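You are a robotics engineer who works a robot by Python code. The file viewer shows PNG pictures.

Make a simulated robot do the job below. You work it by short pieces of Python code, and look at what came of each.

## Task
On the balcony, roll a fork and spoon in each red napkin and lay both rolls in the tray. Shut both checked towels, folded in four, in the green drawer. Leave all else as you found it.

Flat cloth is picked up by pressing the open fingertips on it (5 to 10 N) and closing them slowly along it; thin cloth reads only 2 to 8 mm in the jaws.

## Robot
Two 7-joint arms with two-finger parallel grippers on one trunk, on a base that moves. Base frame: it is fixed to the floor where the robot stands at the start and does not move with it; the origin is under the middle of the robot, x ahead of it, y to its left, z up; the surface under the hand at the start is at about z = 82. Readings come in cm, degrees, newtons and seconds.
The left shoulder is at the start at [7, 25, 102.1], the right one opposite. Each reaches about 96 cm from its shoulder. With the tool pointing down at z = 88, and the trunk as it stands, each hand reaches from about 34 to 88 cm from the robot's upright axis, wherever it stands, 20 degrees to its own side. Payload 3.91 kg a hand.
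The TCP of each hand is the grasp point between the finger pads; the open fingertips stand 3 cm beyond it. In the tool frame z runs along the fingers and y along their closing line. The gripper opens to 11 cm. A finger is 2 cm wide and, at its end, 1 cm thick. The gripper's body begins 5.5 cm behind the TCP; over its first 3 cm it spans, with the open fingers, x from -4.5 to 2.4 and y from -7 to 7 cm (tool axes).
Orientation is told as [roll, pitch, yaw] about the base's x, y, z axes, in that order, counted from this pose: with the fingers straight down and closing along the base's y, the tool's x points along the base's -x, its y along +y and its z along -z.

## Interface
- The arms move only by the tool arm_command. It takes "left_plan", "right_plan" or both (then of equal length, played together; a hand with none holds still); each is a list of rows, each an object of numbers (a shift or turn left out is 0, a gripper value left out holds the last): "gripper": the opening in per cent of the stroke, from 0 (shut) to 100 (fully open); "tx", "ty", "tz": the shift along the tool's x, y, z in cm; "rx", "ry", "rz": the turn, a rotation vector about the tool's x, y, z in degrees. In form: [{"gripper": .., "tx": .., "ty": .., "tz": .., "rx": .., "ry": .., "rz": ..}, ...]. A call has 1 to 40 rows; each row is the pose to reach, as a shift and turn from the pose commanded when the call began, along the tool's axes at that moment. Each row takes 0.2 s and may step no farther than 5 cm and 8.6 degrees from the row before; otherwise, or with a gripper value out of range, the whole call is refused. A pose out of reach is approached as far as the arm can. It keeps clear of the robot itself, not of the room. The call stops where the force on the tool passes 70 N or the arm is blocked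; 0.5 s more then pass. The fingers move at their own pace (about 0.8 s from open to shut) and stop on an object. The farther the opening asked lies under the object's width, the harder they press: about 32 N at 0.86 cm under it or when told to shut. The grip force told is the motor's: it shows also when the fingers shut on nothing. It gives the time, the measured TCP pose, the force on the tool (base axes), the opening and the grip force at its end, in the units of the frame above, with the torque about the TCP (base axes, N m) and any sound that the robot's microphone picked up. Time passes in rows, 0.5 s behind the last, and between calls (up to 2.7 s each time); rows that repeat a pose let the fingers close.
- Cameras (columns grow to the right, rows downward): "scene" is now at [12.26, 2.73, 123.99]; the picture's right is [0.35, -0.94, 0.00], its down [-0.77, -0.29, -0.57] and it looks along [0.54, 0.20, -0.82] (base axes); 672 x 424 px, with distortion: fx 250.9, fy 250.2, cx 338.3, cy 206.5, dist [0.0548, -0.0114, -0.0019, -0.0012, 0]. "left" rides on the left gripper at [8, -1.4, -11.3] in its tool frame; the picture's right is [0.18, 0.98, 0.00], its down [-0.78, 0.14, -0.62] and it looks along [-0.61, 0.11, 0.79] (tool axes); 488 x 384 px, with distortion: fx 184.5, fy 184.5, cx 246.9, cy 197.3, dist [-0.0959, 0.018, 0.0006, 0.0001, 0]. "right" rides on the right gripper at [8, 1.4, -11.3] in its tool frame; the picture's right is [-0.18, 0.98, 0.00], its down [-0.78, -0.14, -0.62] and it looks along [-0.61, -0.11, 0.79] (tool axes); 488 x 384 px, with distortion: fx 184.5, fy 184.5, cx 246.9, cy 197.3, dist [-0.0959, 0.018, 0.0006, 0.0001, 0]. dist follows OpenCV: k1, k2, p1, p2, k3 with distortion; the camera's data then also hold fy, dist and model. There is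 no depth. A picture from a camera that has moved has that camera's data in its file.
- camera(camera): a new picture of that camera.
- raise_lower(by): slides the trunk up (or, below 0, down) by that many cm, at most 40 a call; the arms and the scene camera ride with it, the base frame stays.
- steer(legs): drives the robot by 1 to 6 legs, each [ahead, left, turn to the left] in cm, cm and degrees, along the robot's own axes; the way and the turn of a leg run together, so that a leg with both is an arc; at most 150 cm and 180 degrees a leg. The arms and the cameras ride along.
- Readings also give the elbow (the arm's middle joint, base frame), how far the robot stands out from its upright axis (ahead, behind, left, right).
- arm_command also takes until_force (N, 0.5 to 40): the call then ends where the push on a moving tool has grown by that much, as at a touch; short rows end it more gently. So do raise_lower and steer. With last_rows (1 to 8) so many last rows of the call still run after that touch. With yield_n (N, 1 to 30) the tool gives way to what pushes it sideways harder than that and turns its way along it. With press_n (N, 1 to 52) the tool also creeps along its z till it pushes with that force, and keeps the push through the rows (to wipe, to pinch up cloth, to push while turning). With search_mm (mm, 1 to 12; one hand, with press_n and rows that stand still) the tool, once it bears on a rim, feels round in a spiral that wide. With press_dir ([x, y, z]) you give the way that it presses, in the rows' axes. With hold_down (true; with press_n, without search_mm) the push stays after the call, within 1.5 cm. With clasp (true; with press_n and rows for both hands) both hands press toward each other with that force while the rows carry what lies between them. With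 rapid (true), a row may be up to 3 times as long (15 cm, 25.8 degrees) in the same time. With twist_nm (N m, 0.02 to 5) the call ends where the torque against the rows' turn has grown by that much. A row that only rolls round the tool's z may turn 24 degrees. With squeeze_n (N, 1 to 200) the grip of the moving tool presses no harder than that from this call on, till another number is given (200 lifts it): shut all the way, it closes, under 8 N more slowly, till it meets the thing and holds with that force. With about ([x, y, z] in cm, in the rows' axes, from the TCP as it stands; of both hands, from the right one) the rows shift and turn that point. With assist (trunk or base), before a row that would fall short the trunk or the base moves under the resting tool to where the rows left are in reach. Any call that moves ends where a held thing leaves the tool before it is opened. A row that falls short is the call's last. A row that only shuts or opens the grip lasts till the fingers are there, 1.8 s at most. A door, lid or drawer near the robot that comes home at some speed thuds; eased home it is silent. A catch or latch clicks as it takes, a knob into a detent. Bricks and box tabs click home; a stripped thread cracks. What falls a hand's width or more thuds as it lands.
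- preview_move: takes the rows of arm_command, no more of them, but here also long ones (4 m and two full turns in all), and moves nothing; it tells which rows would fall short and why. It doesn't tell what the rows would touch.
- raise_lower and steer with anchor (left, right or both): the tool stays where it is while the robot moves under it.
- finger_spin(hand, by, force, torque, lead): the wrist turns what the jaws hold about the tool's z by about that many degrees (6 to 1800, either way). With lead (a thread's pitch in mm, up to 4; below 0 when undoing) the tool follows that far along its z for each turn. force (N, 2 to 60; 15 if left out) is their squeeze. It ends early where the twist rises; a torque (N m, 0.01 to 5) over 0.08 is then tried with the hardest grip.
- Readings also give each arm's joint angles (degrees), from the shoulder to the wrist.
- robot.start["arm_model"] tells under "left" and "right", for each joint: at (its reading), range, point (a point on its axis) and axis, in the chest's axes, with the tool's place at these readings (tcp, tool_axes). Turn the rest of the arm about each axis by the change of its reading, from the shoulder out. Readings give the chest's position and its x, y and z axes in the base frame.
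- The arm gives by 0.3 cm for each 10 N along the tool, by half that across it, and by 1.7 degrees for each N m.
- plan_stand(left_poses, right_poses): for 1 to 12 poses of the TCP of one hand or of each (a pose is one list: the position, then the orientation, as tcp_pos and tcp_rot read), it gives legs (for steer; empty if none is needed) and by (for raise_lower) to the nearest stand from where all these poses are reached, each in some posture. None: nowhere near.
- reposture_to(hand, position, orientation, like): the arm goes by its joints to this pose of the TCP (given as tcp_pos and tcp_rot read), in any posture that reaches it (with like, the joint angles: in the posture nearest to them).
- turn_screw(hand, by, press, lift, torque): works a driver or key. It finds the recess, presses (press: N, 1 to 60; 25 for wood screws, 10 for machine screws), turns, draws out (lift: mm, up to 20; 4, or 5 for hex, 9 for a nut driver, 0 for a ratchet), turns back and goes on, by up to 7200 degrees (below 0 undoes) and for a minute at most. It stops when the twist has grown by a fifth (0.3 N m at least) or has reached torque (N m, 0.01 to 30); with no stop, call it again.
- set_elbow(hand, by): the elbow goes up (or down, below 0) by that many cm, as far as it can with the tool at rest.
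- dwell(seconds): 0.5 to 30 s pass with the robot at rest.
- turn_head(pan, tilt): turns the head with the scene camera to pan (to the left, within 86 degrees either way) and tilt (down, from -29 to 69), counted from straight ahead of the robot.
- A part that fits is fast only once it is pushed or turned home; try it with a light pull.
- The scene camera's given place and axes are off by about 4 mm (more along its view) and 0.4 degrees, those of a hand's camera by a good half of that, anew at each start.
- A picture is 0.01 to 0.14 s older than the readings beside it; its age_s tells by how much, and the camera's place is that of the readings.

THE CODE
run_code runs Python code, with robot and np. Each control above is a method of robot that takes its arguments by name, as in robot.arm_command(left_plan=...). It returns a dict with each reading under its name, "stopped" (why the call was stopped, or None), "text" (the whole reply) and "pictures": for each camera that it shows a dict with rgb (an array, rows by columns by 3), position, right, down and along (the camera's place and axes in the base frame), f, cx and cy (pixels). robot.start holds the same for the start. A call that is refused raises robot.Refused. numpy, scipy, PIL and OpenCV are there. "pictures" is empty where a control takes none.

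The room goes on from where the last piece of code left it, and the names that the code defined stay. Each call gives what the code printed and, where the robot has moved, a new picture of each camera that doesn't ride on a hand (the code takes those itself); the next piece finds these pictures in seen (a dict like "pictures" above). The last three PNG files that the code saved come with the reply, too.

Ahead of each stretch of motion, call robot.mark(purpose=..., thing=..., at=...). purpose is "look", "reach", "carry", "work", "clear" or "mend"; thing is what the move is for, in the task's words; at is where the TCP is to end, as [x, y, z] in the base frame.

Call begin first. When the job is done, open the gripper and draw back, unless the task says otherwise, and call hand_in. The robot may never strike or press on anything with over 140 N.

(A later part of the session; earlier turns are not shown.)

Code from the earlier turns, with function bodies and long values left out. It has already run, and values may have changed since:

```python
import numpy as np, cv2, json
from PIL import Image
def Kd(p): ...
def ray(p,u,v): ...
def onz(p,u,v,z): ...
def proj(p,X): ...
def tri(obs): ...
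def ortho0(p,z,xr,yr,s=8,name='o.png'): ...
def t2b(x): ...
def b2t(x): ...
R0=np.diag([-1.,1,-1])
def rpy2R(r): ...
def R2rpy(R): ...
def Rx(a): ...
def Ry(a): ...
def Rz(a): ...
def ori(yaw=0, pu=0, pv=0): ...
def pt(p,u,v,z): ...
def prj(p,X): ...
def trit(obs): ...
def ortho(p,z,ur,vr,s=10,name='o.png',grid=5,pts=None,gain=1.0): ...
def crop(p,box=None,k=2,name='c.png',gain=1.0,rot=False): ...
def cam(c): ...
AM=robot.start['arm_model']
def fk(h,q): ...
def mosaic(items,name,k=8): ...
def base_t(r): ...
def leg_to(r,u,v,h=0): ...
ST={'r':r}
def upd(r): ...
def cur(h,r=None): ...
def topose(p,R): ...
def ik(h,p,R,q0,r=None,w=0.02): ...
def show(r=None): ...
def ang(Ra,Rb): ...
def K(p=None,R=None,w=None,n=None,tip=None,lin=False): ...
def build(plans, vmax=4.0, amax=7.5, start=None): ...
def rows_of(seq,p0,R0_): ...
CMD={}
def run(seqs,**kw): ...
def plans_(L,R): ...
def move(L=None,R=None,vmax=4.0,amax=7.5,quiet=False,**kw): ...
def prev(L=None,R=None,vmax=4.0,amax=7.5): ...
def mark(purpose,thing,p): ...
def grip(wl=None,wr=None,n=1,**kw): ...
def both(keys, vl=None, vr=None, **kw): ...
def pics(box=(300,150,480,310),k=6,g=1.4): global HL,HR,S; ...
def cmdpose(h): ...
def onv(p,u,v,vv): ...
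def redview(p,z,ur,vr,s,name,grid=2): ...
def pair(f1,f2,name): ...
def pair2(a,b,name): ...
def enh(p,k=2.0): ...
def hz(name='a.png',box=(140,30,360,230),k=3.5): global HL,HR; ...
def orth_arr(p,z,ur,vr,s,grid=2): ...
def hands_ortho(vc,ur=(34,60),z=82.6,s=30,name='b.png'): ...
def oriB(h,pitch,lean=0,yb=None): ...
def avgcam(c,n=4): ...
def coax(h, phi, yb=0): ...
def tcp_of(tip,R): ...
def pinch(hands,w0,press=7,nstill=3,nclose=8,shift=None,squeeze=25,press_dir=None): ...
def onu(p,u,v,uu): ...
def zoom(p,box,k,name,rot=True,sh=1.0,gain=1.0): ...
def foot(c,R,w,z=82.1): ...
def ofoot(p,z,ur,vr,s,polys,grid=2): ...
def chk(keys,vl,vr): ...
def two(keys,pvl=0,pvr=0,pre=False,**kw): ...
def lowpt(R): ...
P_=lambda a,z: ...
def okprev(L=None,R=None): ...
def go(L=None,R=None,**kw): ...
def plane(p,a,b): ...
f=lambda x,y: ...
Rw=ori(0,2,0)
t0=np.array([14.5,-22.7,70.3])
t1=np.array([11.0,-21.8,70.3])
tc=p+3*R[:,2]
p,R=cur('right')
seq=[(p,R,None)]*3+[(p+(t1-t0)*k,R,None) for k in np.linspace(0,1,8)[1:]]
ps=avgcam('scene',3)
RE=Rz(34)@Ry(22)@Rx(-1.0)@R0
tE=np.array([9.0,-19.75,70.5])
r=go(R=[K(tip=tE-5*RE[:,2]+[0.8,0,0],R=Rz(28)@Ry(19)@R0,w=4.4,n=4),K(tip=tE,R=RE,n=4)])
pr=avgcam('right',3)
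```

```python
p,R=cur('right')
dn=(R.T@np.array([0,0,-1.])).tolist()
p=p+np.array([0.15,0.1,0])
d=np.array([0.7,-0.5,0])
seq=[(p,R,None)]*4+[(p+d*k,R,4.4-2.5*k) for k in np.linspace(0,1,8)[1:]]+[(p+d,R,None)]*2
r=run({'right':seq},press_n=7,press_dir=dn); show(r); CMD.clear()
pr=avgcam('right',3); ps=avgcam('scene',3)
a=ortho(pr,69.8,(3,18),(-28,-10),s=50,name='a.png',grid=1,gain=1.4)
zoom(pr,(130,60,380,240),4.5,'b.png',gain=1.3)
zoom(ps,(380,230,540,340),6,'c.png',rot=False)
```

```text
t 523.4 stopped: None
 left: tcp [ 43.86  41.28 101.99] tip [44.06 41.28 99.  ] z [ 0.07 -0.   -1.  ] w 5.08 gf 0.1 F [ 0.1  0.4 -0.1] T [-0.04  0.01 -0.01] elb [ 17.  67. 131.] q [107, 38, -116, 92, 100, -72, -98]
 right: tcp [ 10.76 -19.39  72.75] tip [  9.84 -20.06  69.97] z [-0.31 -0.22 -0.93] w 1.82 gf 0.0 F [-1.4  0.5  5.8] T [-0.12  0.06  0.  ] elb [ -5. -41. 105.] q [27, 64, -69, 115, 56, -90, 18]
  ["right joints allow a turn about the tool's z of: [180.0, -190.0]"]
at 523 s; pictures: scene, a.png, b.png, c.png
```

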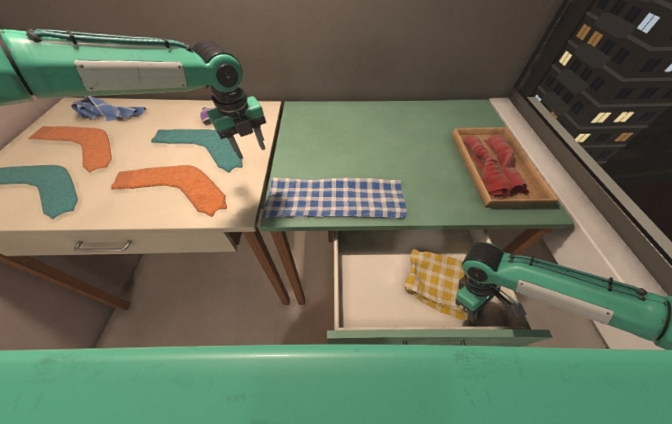

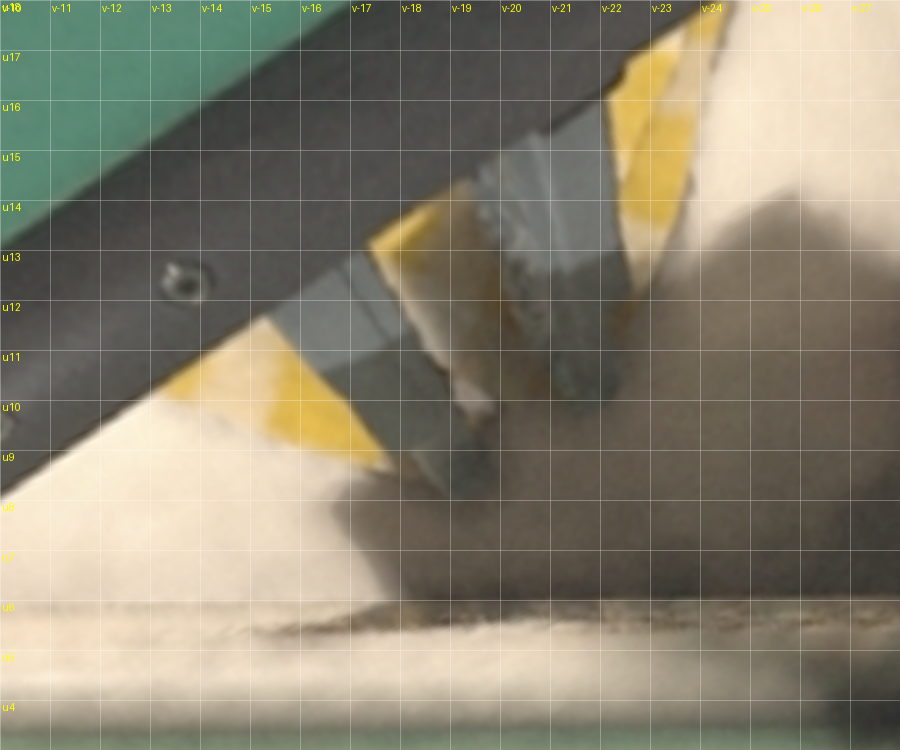

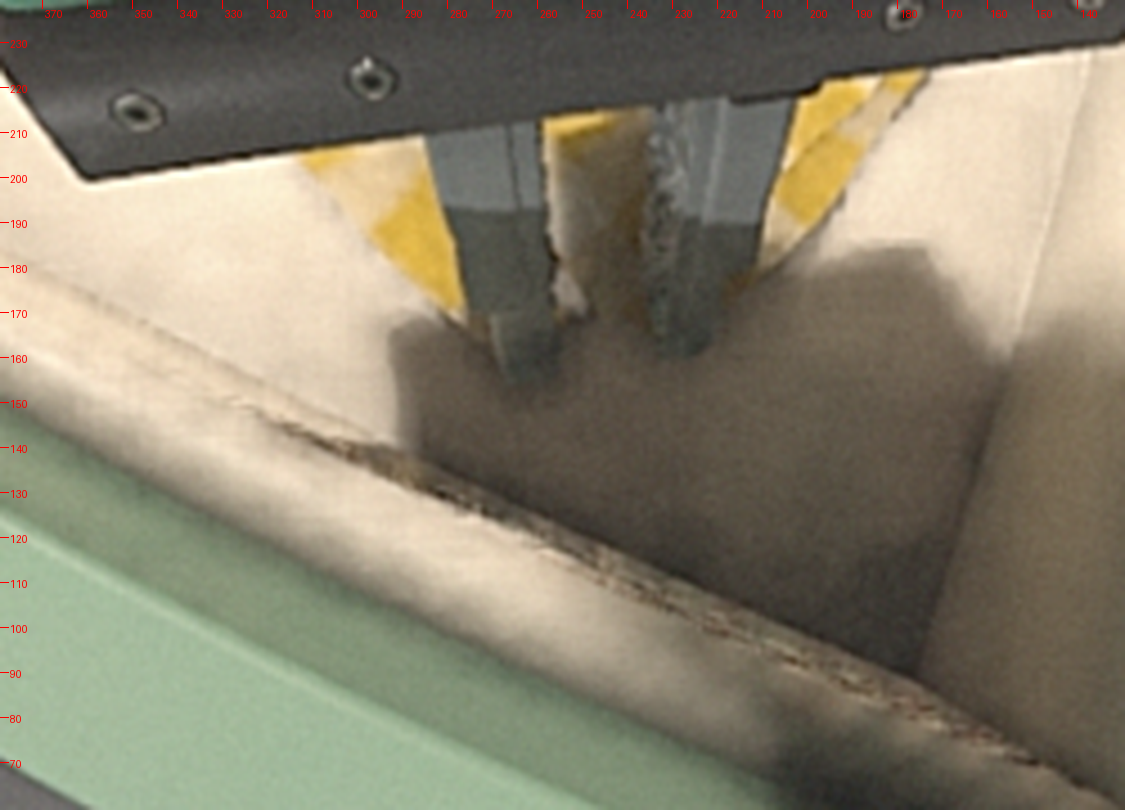

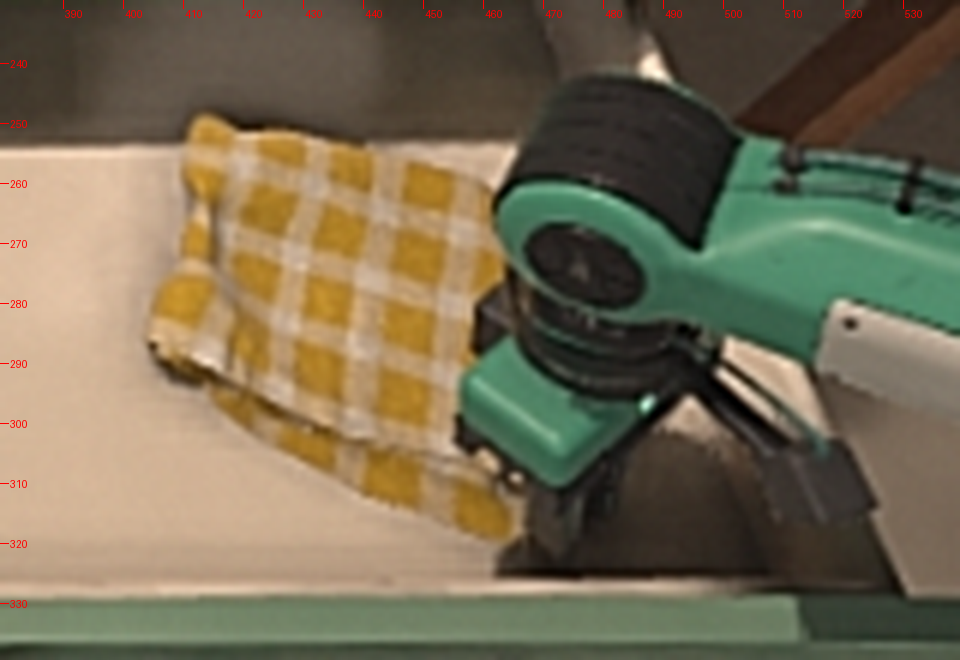

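```python
CMD.clear()
p,R=cur('right'); t=p+3*R[:,2]
mark('clear','yellow checked towel',[18,-10,87])
r=go(R=[K(tip=t+[0.4,0.2,2.5],R=R,n=2),K(tip=[18,-10,84],R=ori(8,0,0),w=4.5,n=6)])
pr=avgcam('right',4); ps=avgcam('scene',3)
a=ortho(pr,70,(3,33),(-30,2),s=30,name='a.png',grid=5,gain=1.1)
zoom(ps,(380,230,540,340),6,'b.png',rot=False)
Image.fromarray(pr['rgb'][::-1,::-1]).resize((976,768),Image.LANCZOS).save('c.png')
```

```text
8 rows: every row is in reach
t 525.6 stopped: None
 left: tcp [ 43.84  41.24 102.03] tip [44.04 41.23 99.04] z [ 0.07 -0.   -1.  ] w 5.08 gf 0.0 F [-0.2  0.4 -0.3] T [-0.04 -0.02  0.  ] elb [ 17.  67. 131.] q [107, 38, -116, 92, 100, -72, -98]
 right: tcp [17.89 -9.94 86.99] tip [17.9  -9.94 83.99] z [ 0. -0. -1.] w 4.55 gf 0.1 F [ 0.2  0.1 -0.1] T [-0.02  0.02  0.  ] elb [ -3. -41. 106.] q [33, 62, -55, 131, 61, -92, 52]
  ["right joints allow a turn about the tool's z of: [140.0, -230.0]"]
at 526 s; pictures: scene, a.png, b.png, c.png
```

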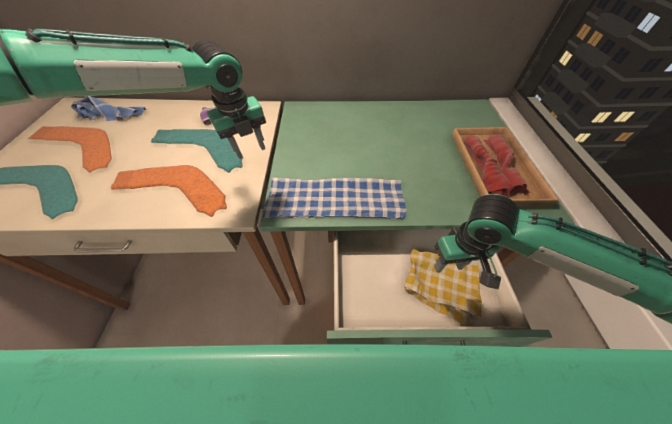

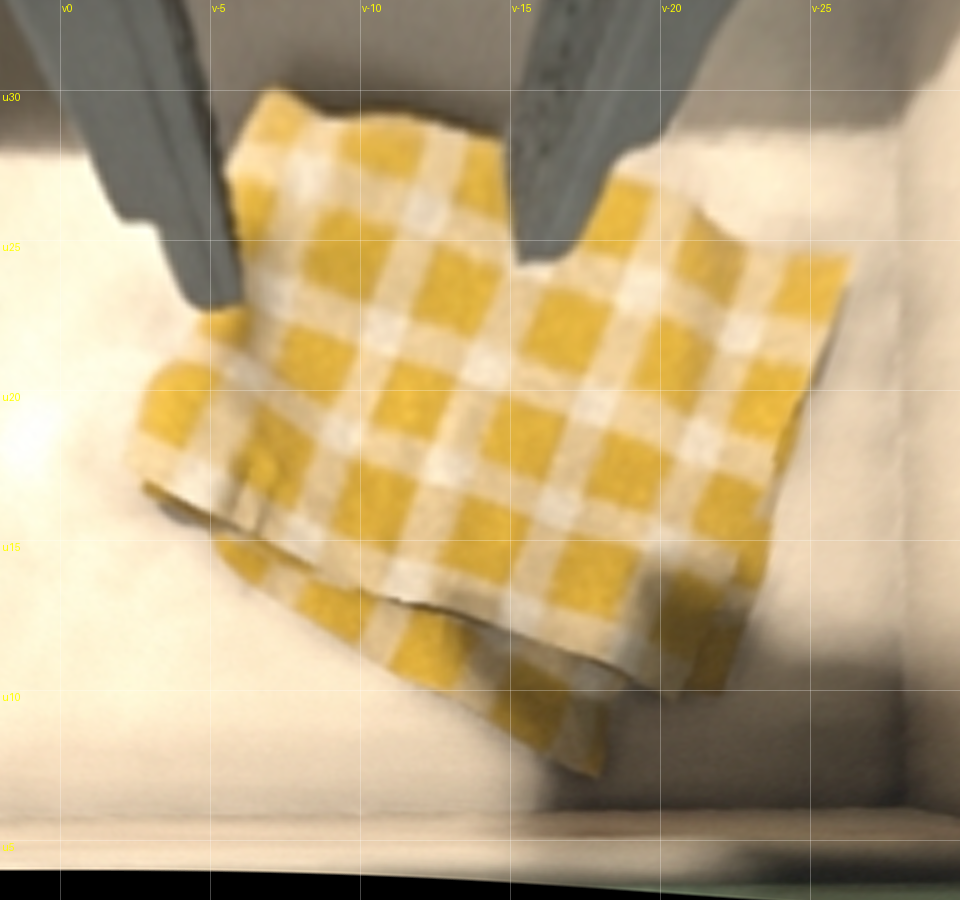

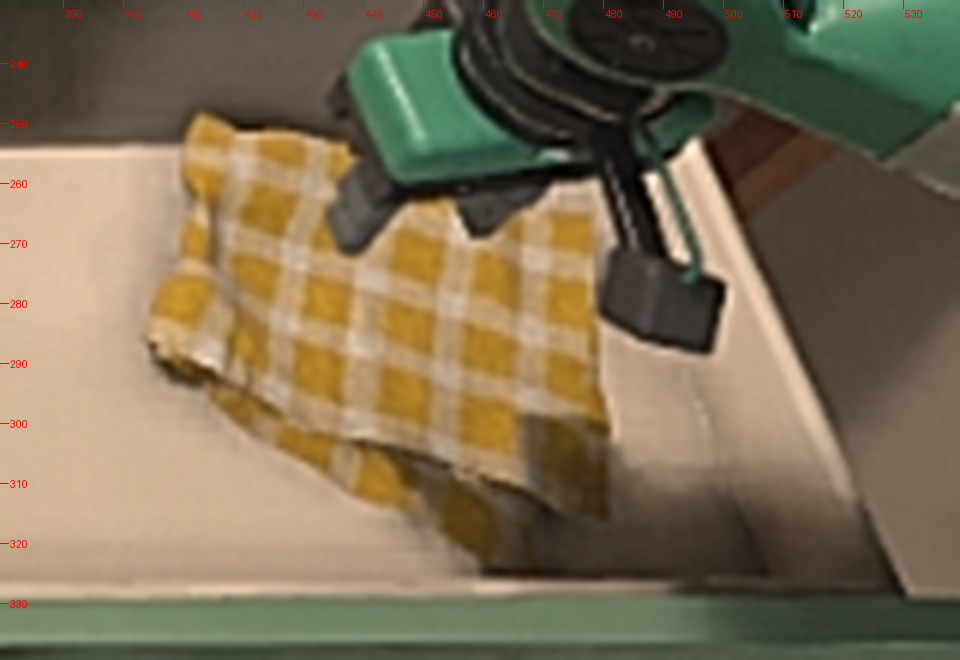

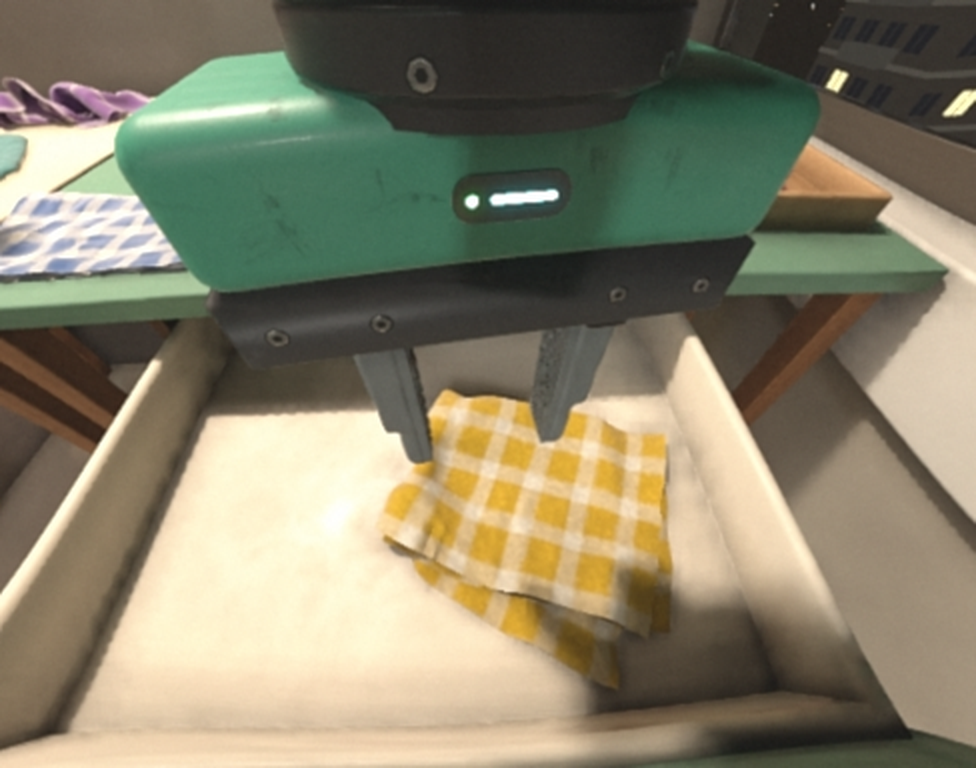

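```python
CMD.clear()
def pairK(c,yaw,pitch=0,half=5.2,spl=10,w=None,n=None,offL=np.array([-0.7,0.7,0.08]),offR=np.array([0,0,-0.05]),lin=False):
    # yaw 0: right hand near, left hand far, closing along v; yaw 90: side by side, closing along u. pitch: wrists lean to +u
    c=np.array(c,float); e=Rz(yaw)@np.array([1.,0,0])
    RL=Ry(pitch)@Rz(yaw)@ori(-180,spl); RR=Ry(pitch)@Rz(yaw)@ori(0,-spl)
    return K(tip=c+half*e+offL,R=RL,w=w,n=n,lin=lin),K(tip=c-half*e+offR,R=RR,w=w,n=n,lin=lin)
def pk(keys): 
    L=[k[0] for k in keys]; R=[k[1] for k in keys]; return L,R
L,R=pk([pairK([42.8,18.7,85.5],0,w=5,n=6),pairK([42.8,18.7,82.2],0,n=2)])
L=[K(tip=[46,30,93],R=ori(-168,5),n=4)]+L; R=[K(tip=[27,6,88],R=ori(2,-6),n=4)]+R
okprev(L,R)
L2,R2=pk([pairK([42.8,18.7,104.5],0,n=6),pairK([31,8,104.5],90,n=12),pairK([31,8,92],90,n=4),pairK([9.5,8,73],90,-15,n=8)])
okprev(L+L2,R+R2)
r=ST['r']
for c,y,p_ in(([42.8,18.7,82.2],0,0),([42.8,18.7,104.5],0,0),([37,13,104.5],45,0),([31,8,104.5],90,0),([31,8,92],90,0),([9.5,8,73],90,-15)):
    kl,kr=pairK(c,y,p_)
    print(c,y,[ik(h,k['tip']-3*k['R'][:,2],k['R'],r[h+'_joint angles']) for h,k in(('left',kl),('right',kr))])
print(AM['left']['range'])
```

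```text
13 rows: every row is in reach
44 rows: every row is in reach
[42.8, 18.7, 82.2] 0 [(array([  83. ,    2. , -110.9,   47.9,  106.6,  -76.7, -136.4]), 0.0, array([ 25.4,  42.9, 116.5])), (array([ 51.7,  13.2, -66.7,  90.1,  43. , -96.2,  63.9]), 0.0, array([ 17. , -13.9,  98.2]))]
[42.8, 18.7, 104.5] 0 [(array([ 100.7,    6.1, -104.7,   56.3,  114. ,  -91.4, -131.9]), 0.0, array([ 25.2,  45.7, 129.1])), (array([  70.2,   11.4,  -59.1,   96.2,   60.7, -114.4,   70. ]), 0.0, array([ 23.2, -12.8, 109.6]))]
[37, 13, 104.5] 45 [(array([ 105.9,   14.2, -107.7,   79.8,  117.8,  -76.9,  -75.3]), 0.0, array([ 23.7,  51.3, 132.3])), (array([  67.8,   29. ,  -56.3,  110.9,   73.4, -108.3,   26.2]), 0.0, array([ 19.1, -24.5, 109.5]))]
[31, 8, 104.5] 90 [(array([ 116.5,   14.1, -114.7,  102. ,  115.5,  -59.1,  -13. ]), 0.0, array([ 21.3,  51.4, 138.9])), (array([  64.9,   38.4,  -51.5,  113.1,   83.6, -108.3,  -23.1]), 0.0, array([ 15.3, -30.2, 109.4]))]
[31, 8, 92] 90 [(array([ 100.1,   14.1, -114.5,  101. ,   97.4,  -56.7,   -6.9]), 0.0, array([ 24.6,  51.4, 128.2])), (array([ 55.4,  41.2, -59.5, 112. ,  73. , -95.7, -28.3]), 0.0, array([ 11.8, -31.6, 105.1]))]
[9.5, 8, 73] 90 [(array([  45.3,   17.1, -102.7,  120.2,   23.2,  -86.3,   16.5]), 0.0, array([13.1, 53.4, 94.6])), (array([ 30.5,  53. , -87.3, 133.8,  18.7, -71.8,  -4.8]), 0.0, array([ -1.4, -37.2,  99.9]))]
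[[-66.0, 170.0], [-23.0, 147.0], [-147.0, 147.0], [2.0, 144.0], [-164.0, 164.0], [-115.0, 115.0], [-172.0, 172.0]]
at 526 s; pictures: scene
```

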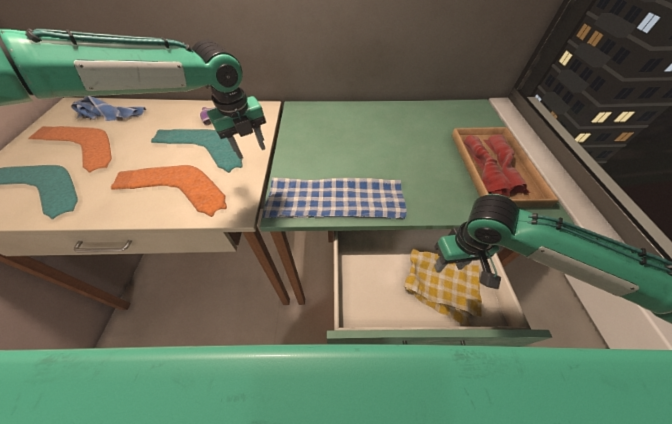

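```python
CMD.clear()
mark('reach','blue checked towel',[37.2,18.7,85.2])
L,R=pk([pairK([42.8,18.7,87],0,w=4.6,n=6)])
L=[K(tip=[46,30,94],R=ori(-168,5),n=4)]+L; R=[K(tip=[27,5,88.5],R=ori(2,-6),n=4)]+R
r=go(L,R)
pr=avgcam('right',4); pl=avgcam('left',4)
ortho(pr,82.2,(31,54),(-6,44),s=24,name='a.png',grid=5)
ortho(pl,82.2,(31,54),(-6,44),s=24,name='b.png',grid=5)
mosaic_=np.hstack([pr['rgb'][::-1,::-1],pl['rgb'][::-1,::-1]]); Image.fromarray(mosaic_).resize((1464,576),Image.LANCZOS).save('c.png')
```

```text
11 rows: every row is in reach
t 528.9 stopped: None
 left: tcp [47.91 19.5  90.  ] tip [47.38 19.5  87.05] z [-0.18 -0.   -0.98] w 4.48 gf 0.0 F [-0.   0.2  0.2] T [-0.02 -0.   -0.01] elb [ 26.  45. 120.] q [88, 4, -111, 54, 109, -79, -134]
 right: tcp [37.08 18.67 89.92] tip [37.6  18.69 86.96] z [ 0.17  0.01 -0.99] w 4.55 gf 0.0 F [ 0.1  0.1 -0.4] T [-0.01  0.01  0.  ] elb [ 19. -15. 102.] q [58, 15, -69, 94, 50, -98, 68]
  ["left joints allow a turn about the tool's z of: [30.0, -310.0]", "right joints allow a turn about the tool's z of: [130.0, -250.0]"]
at 529 s; pictures: scene, a.png, b.png, c.png
```

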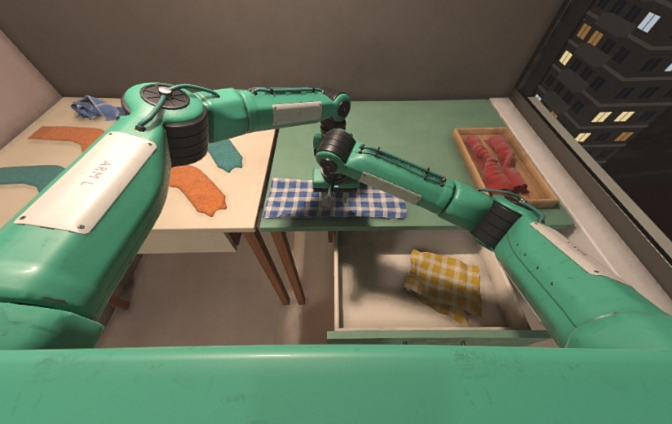

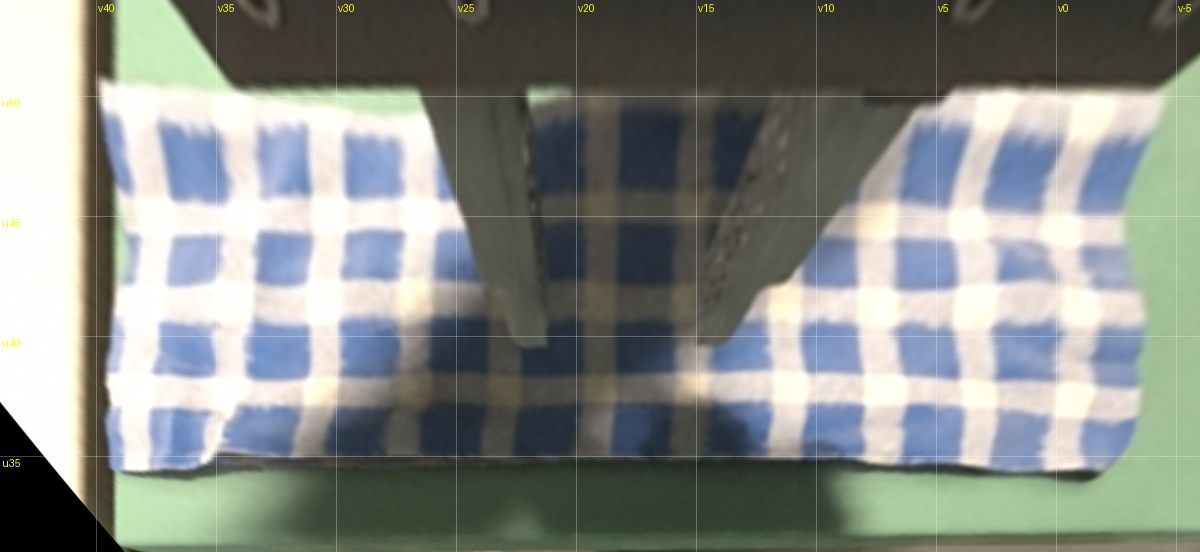

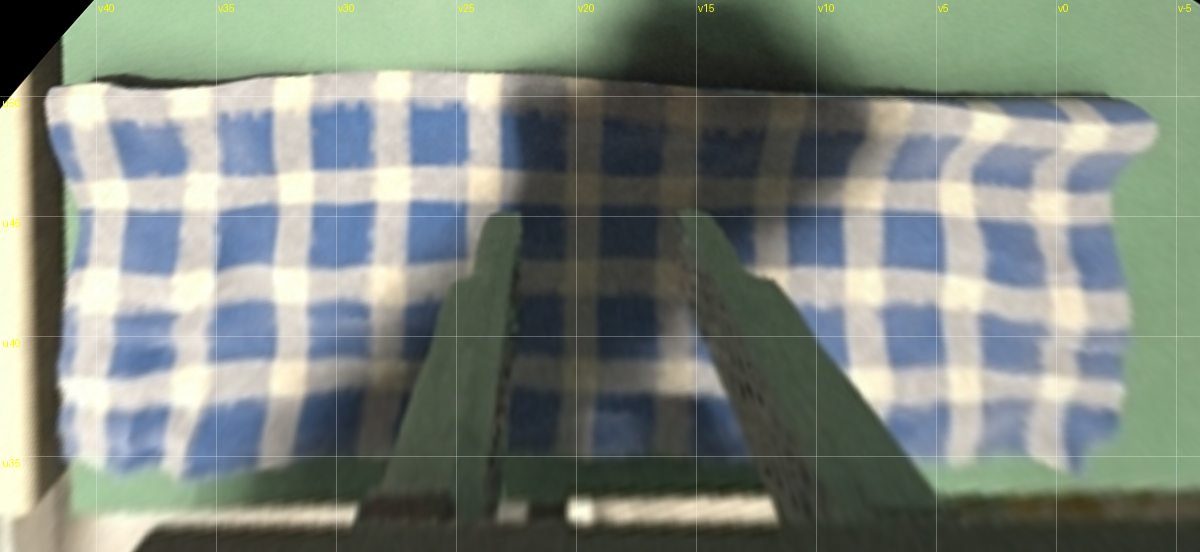

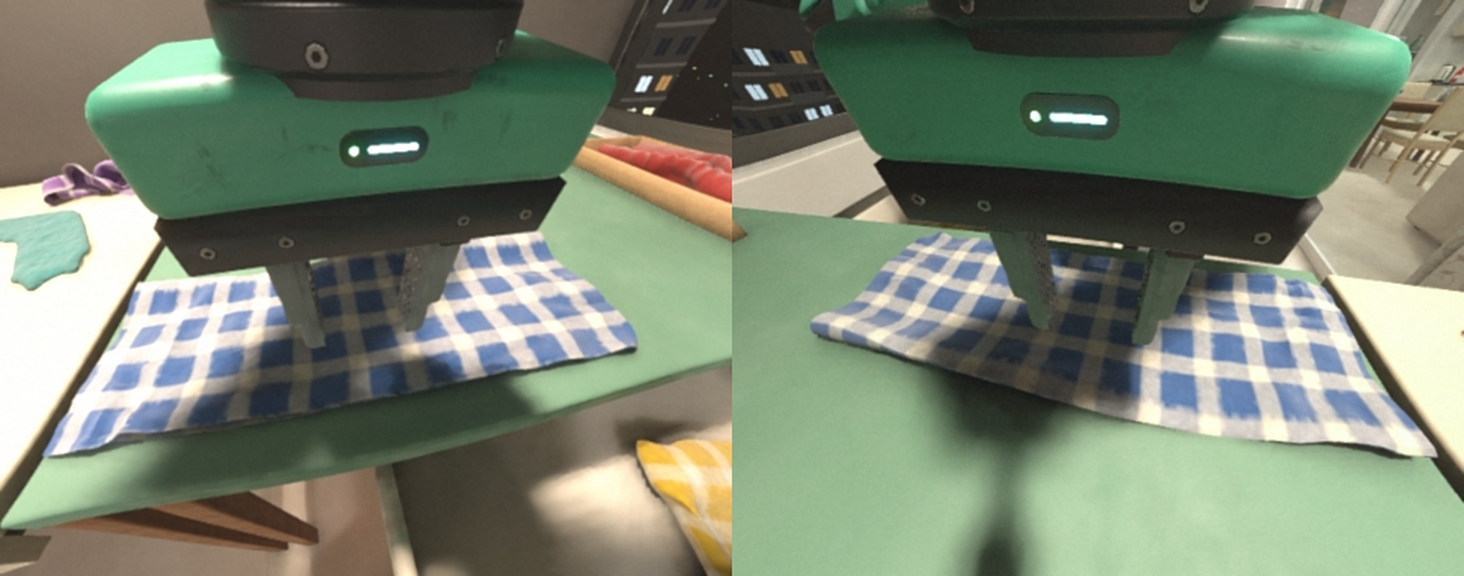

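```python
CMD.clear()
RL=ori(-180,10); RR=ori(0,-10)
r=go([K(tip=[48.0,18.65,82.75],R=RL,n=4)],[K(tip=[37.4,17.9,82.6],R=RR,n=4)],quiet=True)
mark('work','blue checked towel',[36.9,17.9,85])
r=pinch(['left','right'],4.5,press=8,shift=[0,0,0.0]); CMD.clear()
pr=avgcam('right',3); pl=avgcam('left',3)
zoom(pr,(120,60,380,240),4.5,'a.png',gain=1.5); zoom(pl,(120,60,380,240),4.5,'b.png',gain=1.5)
```

```text
4 rows: every row is in reach
t 534.3 stopped: None
 left: tcp [48.34 18.64 85.03] tip [47.84 18.64 82.07] z [-0.17  0.   -0.99] w 0.38 gf 32.3 F [-1.2  0.7  6.6] T [-0.    0.02 -0.01] elb [ 25.  42. 116.] q [82, 1, -110, 46, 106, -77, -136]
 right: tcp [37.05 18.03 85.09] tip [37.59 18.03 82.14] z [ 0.18  0.   -0.98] w 0.38 gf 31.1 F [ 0.   1.3 10. ] T [-0.    0.02  0.02] elb [ 18. -15. 100.] q [54, 16, -71, 92, 46, -94, 66]
  ["left joints allow a turn about the tool's z of: [30.0, -320.0]", "right joints allow a turn about the tool's z of: [140.0, -250.0]"]
at 534 s; pictures: scene, a.png, b.png
```

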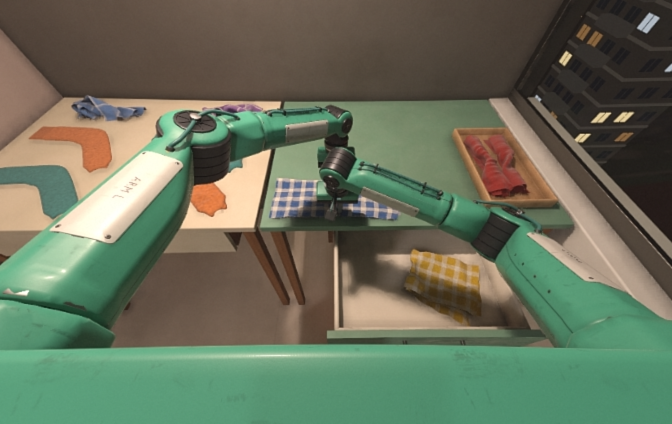

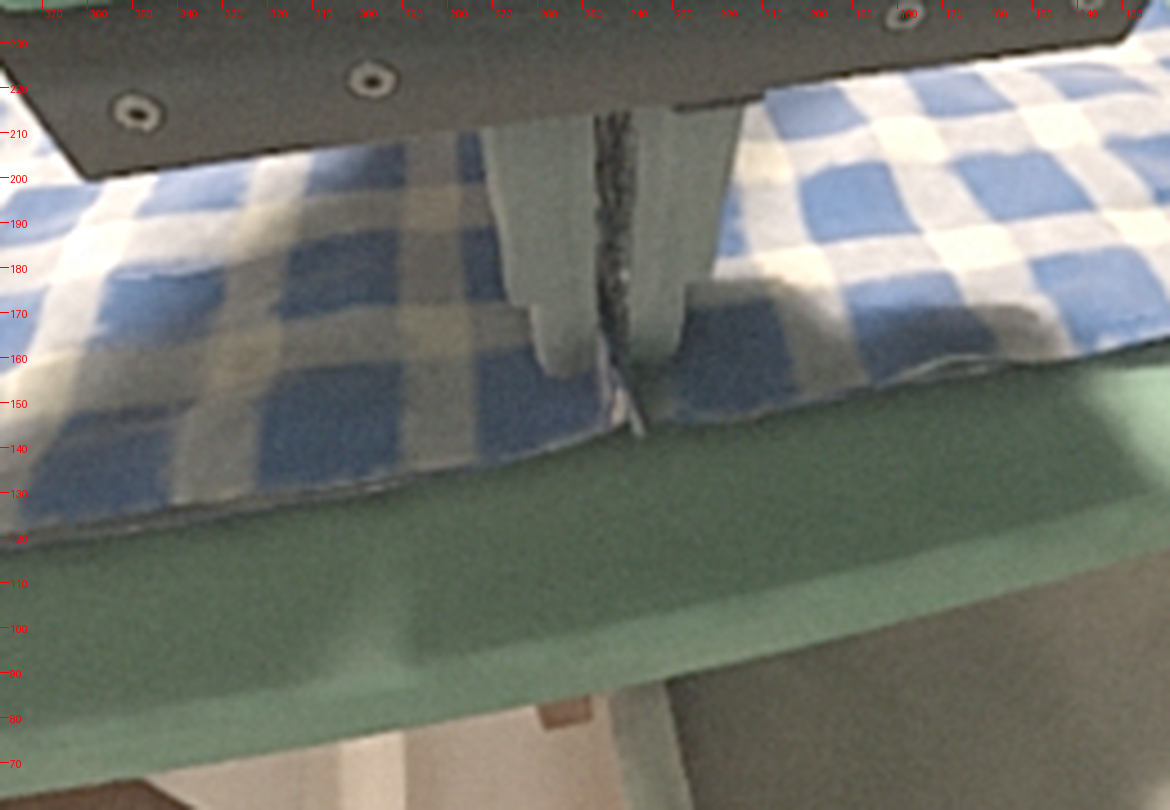

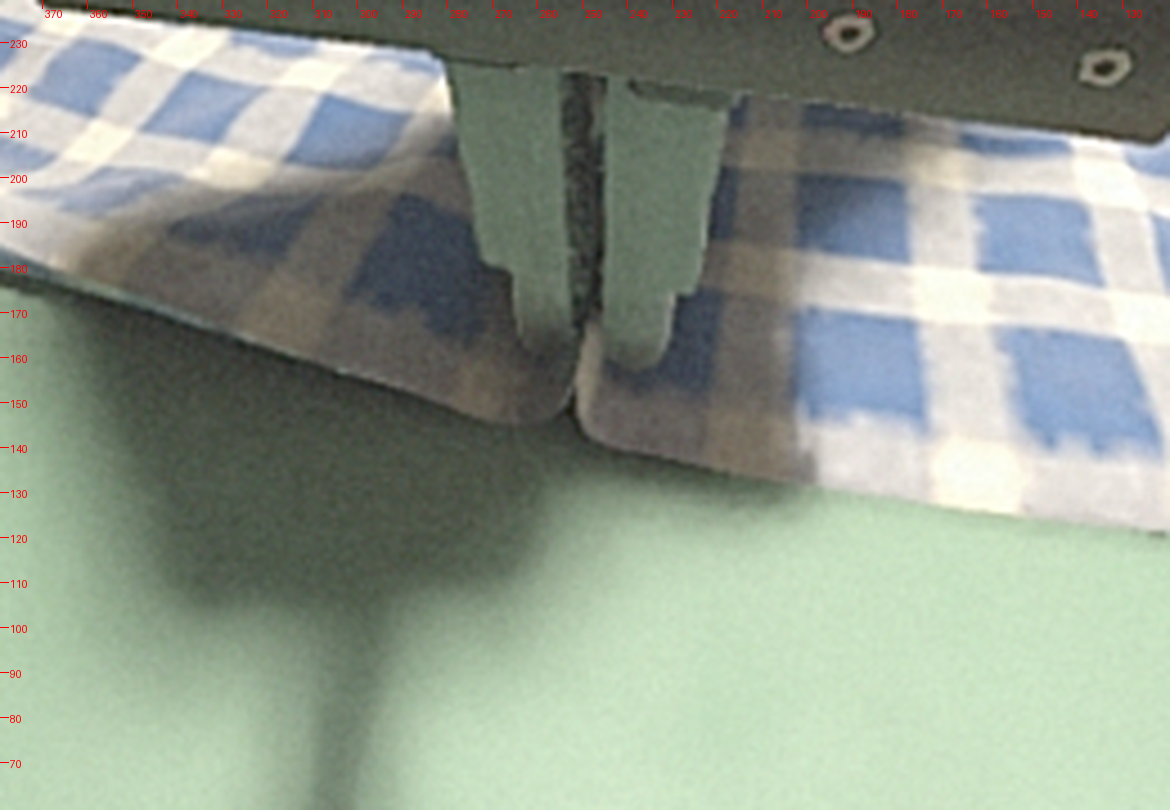

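```python
CMD.clear()
mark('work','blue checked towel',[36,17.5,108])
L=[K(tip=[47.75,18.65,86],R=RL,n=3),K(tip=[47.7,18.65,99],R=RL,n=6),K(tip=[47.2,18.65,105],R=RL,n=4)]
R=[K(tip=[37.65,18.0,86],R=RR,n=3),K(tip=[37.7,18.0,99],R=RR,n=6),K(tip=[37.2,18.0,105],R=RR,n=4)]
r=go(L,R)
pr=avgcam('right',3); pl=avgcam('left',3); ps=avgcam('scene',3)
zoom(pr,(130,0,360,230),4,'a.png',gain=1.3); zoom(pl,(130,0,360,230),4,'b.png',gain=1.3)
zoom(ps,(270,90,410,230),6,'c.png',rot=False)
```

```text
13 rows: every row is in reach
t 537.9 stopped: None
 left: tcp [ 47.79  18.75 107.8 ] tip [ 47.25  18.73 104.85] z [-0.18 -0.01 -0.98] w 0.38 gf 32.1 F [-0.7  0.2  0. ] T [-0.02 -0.    0.01] elb [ 25.  46. 129.] q [100, 6, -103, 57, 113, -92, -130]
 right: tcp [ 36.68  17.96 107.83] tip [ 37.19  17.96 104.87] z [ 0.17 -0.   -0.99] w 0.38 gf 31.4 F [ 0.9  0.3 -0.7] T [-0.01  0.03  0.01] elb [ 24. -17. 118.] q [83, 18, -75, 99, 75, -102, 77]
  ["left joints allow a turn about the tool's z of: [40.0, -320.0]", "right joints allow a turn about the tool's z of: [100.0, -250.0]"]
at 539 s; pictures: scene, a.png, b.png, c.png
```

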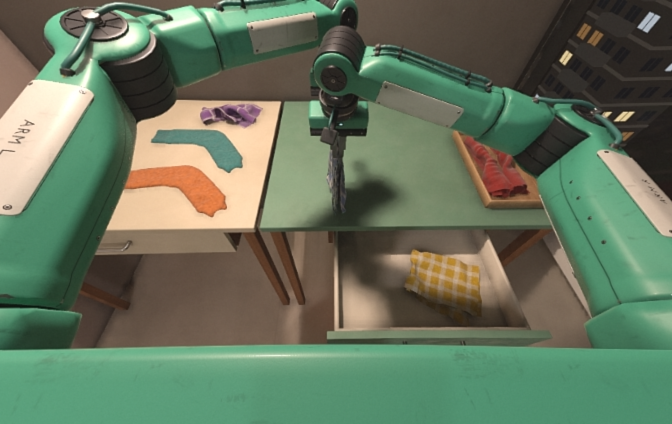

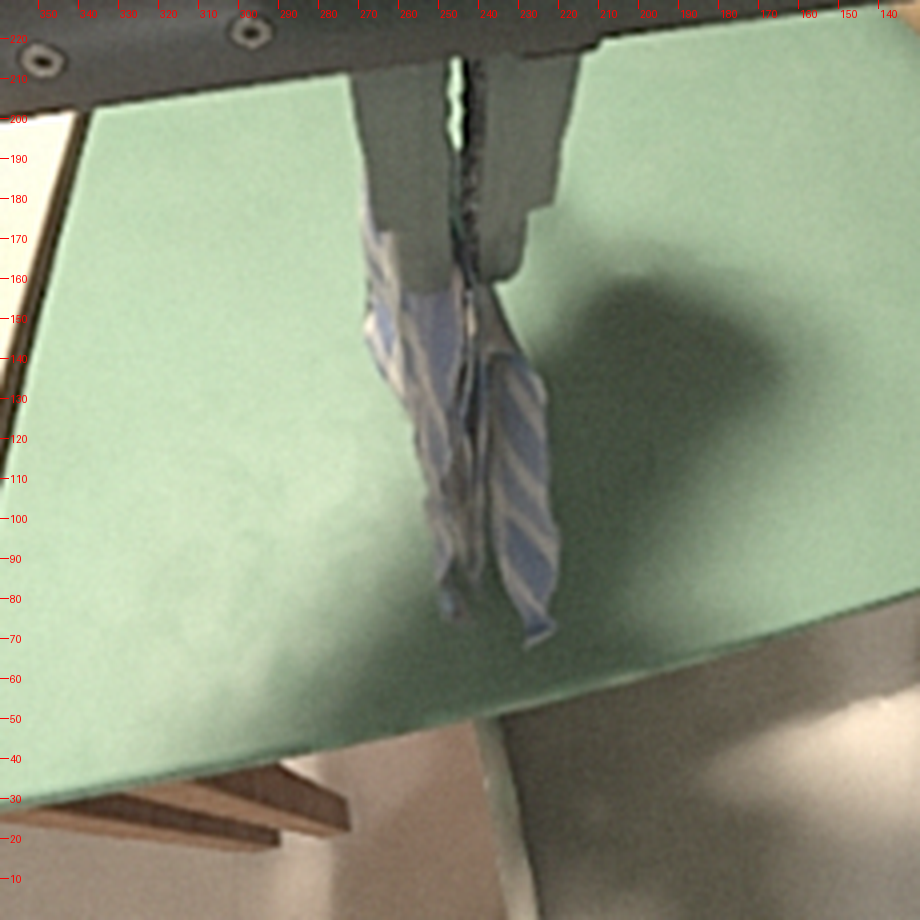

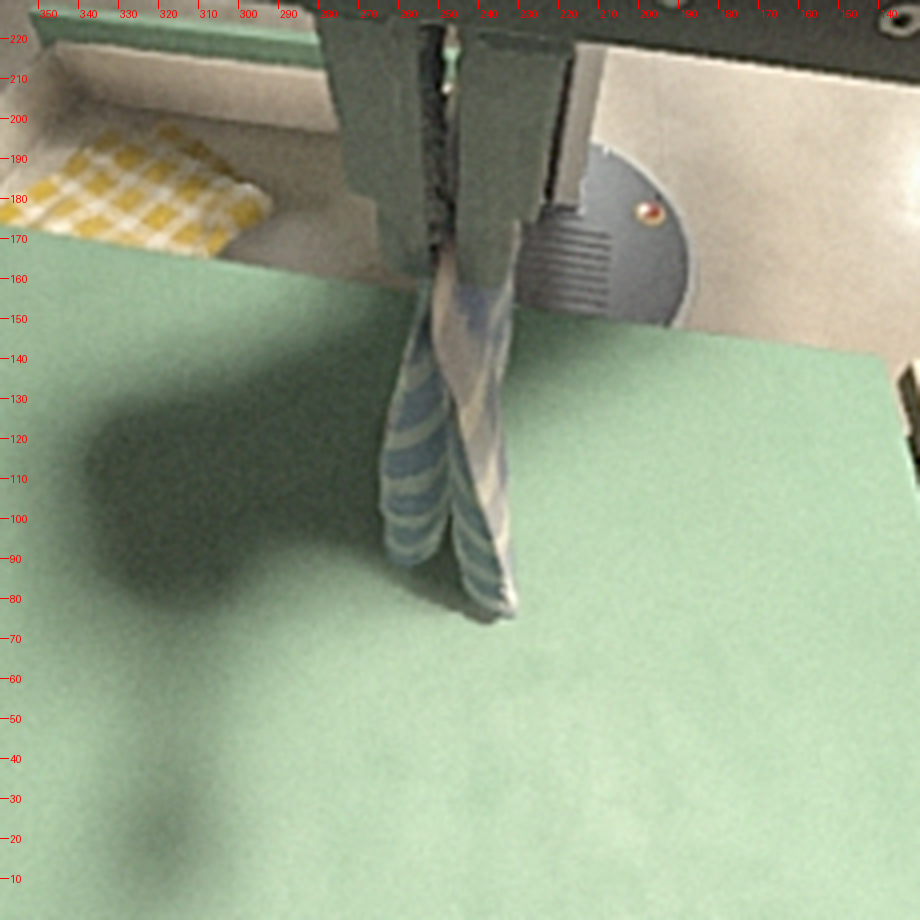

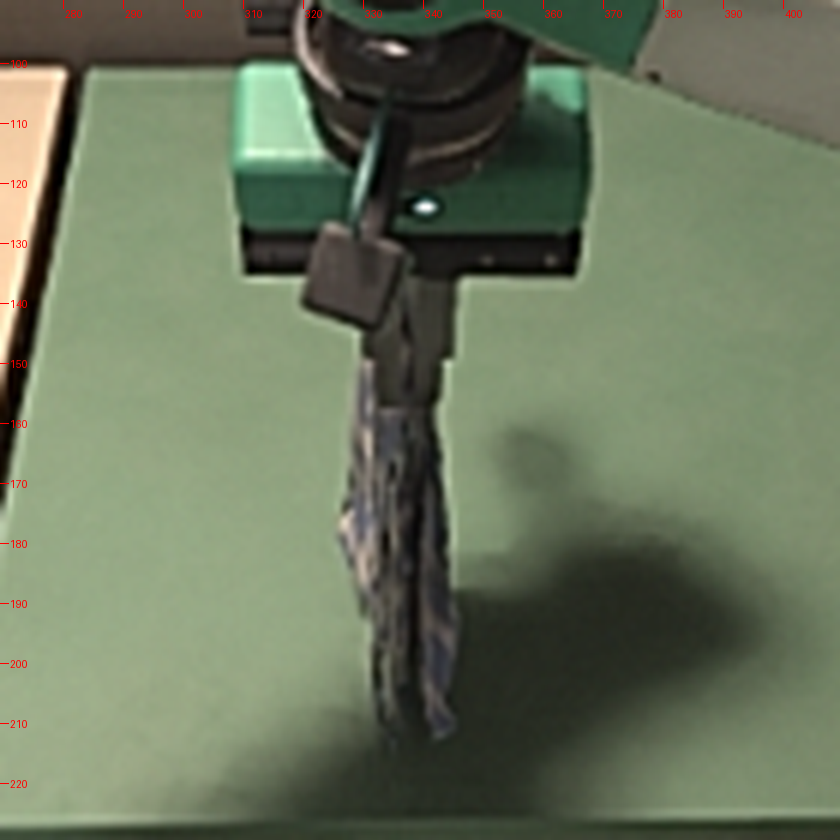

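```python
CMD.clear()
def PK(u,v,z,yaw=90,pitch=0,w=None,n=None,half=4.58,lin=False):
    k=yaw/90; offL=np.array([0.9-1.4*k,0.7,0.0])
    return pairK([u,v,z],yaw,pitch,half=half,w=w,n=n,offL=offL,offR=np.zeros(3),lin=lin)
mark('carry','blue checked towel',[9.8,2,76])
L,R=pk([PK(40,15.8,105.6,22.5,n=4),PK(37,12.8,105.8,45,n=3),PK(33.8,9.6,105.6,67.5,n=3),PK(30.8,7.2,104,88,n=4),PK(30.3,6.9,95,90,-6,n=5)])
r=go(L,R)
pr=avgcam('right',3); pl=avgcam('left',3); ps=avgcam('scene',3)
zoom(pr,(130,0,360,230),4,'a.png',gain=1.3); zoom(pl,(130,0,360,230),4,'b.png',gain=1.3)
zoom(ps,(310,150,450,290),6,'c.png',rot=False,gain=1.3)
```

```text
19 rows: every row is in reach
t 543.9 stopped: None
 left: tcp [29.51 12.71 97.87] tip [29.82 12.21 94.93] z [ 0.1  -0.17 -0.98] w 0.38 gf 31.6 F [-0.4  0.7 -0.4] T [-0.06 -0.04 -0.05] elb [ 23.  48. 135.] q [111, 8, -122, 105, 98, -49, 0]
 right: tcp [30.07  1.69 97.99] tip [30.37  2.21 95.05] z [ 0.1   0.17 -0.98] w 0.38 gf 30.8 F [ 0.1 -0.1 -0.3] T [ 0.02  0.02 -0.04] elb [ 12. -35. 113.] q [70, 48, -74, 119, 77, -85, -23]
  ["left joints allow a turn about the tool's z of: [170.0, -200.0]", "right joints allow a turn about the tool's z of: [200.0, -150.0]"]
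at 545 s; pictures: scene, a.png, b.png, c.png
```

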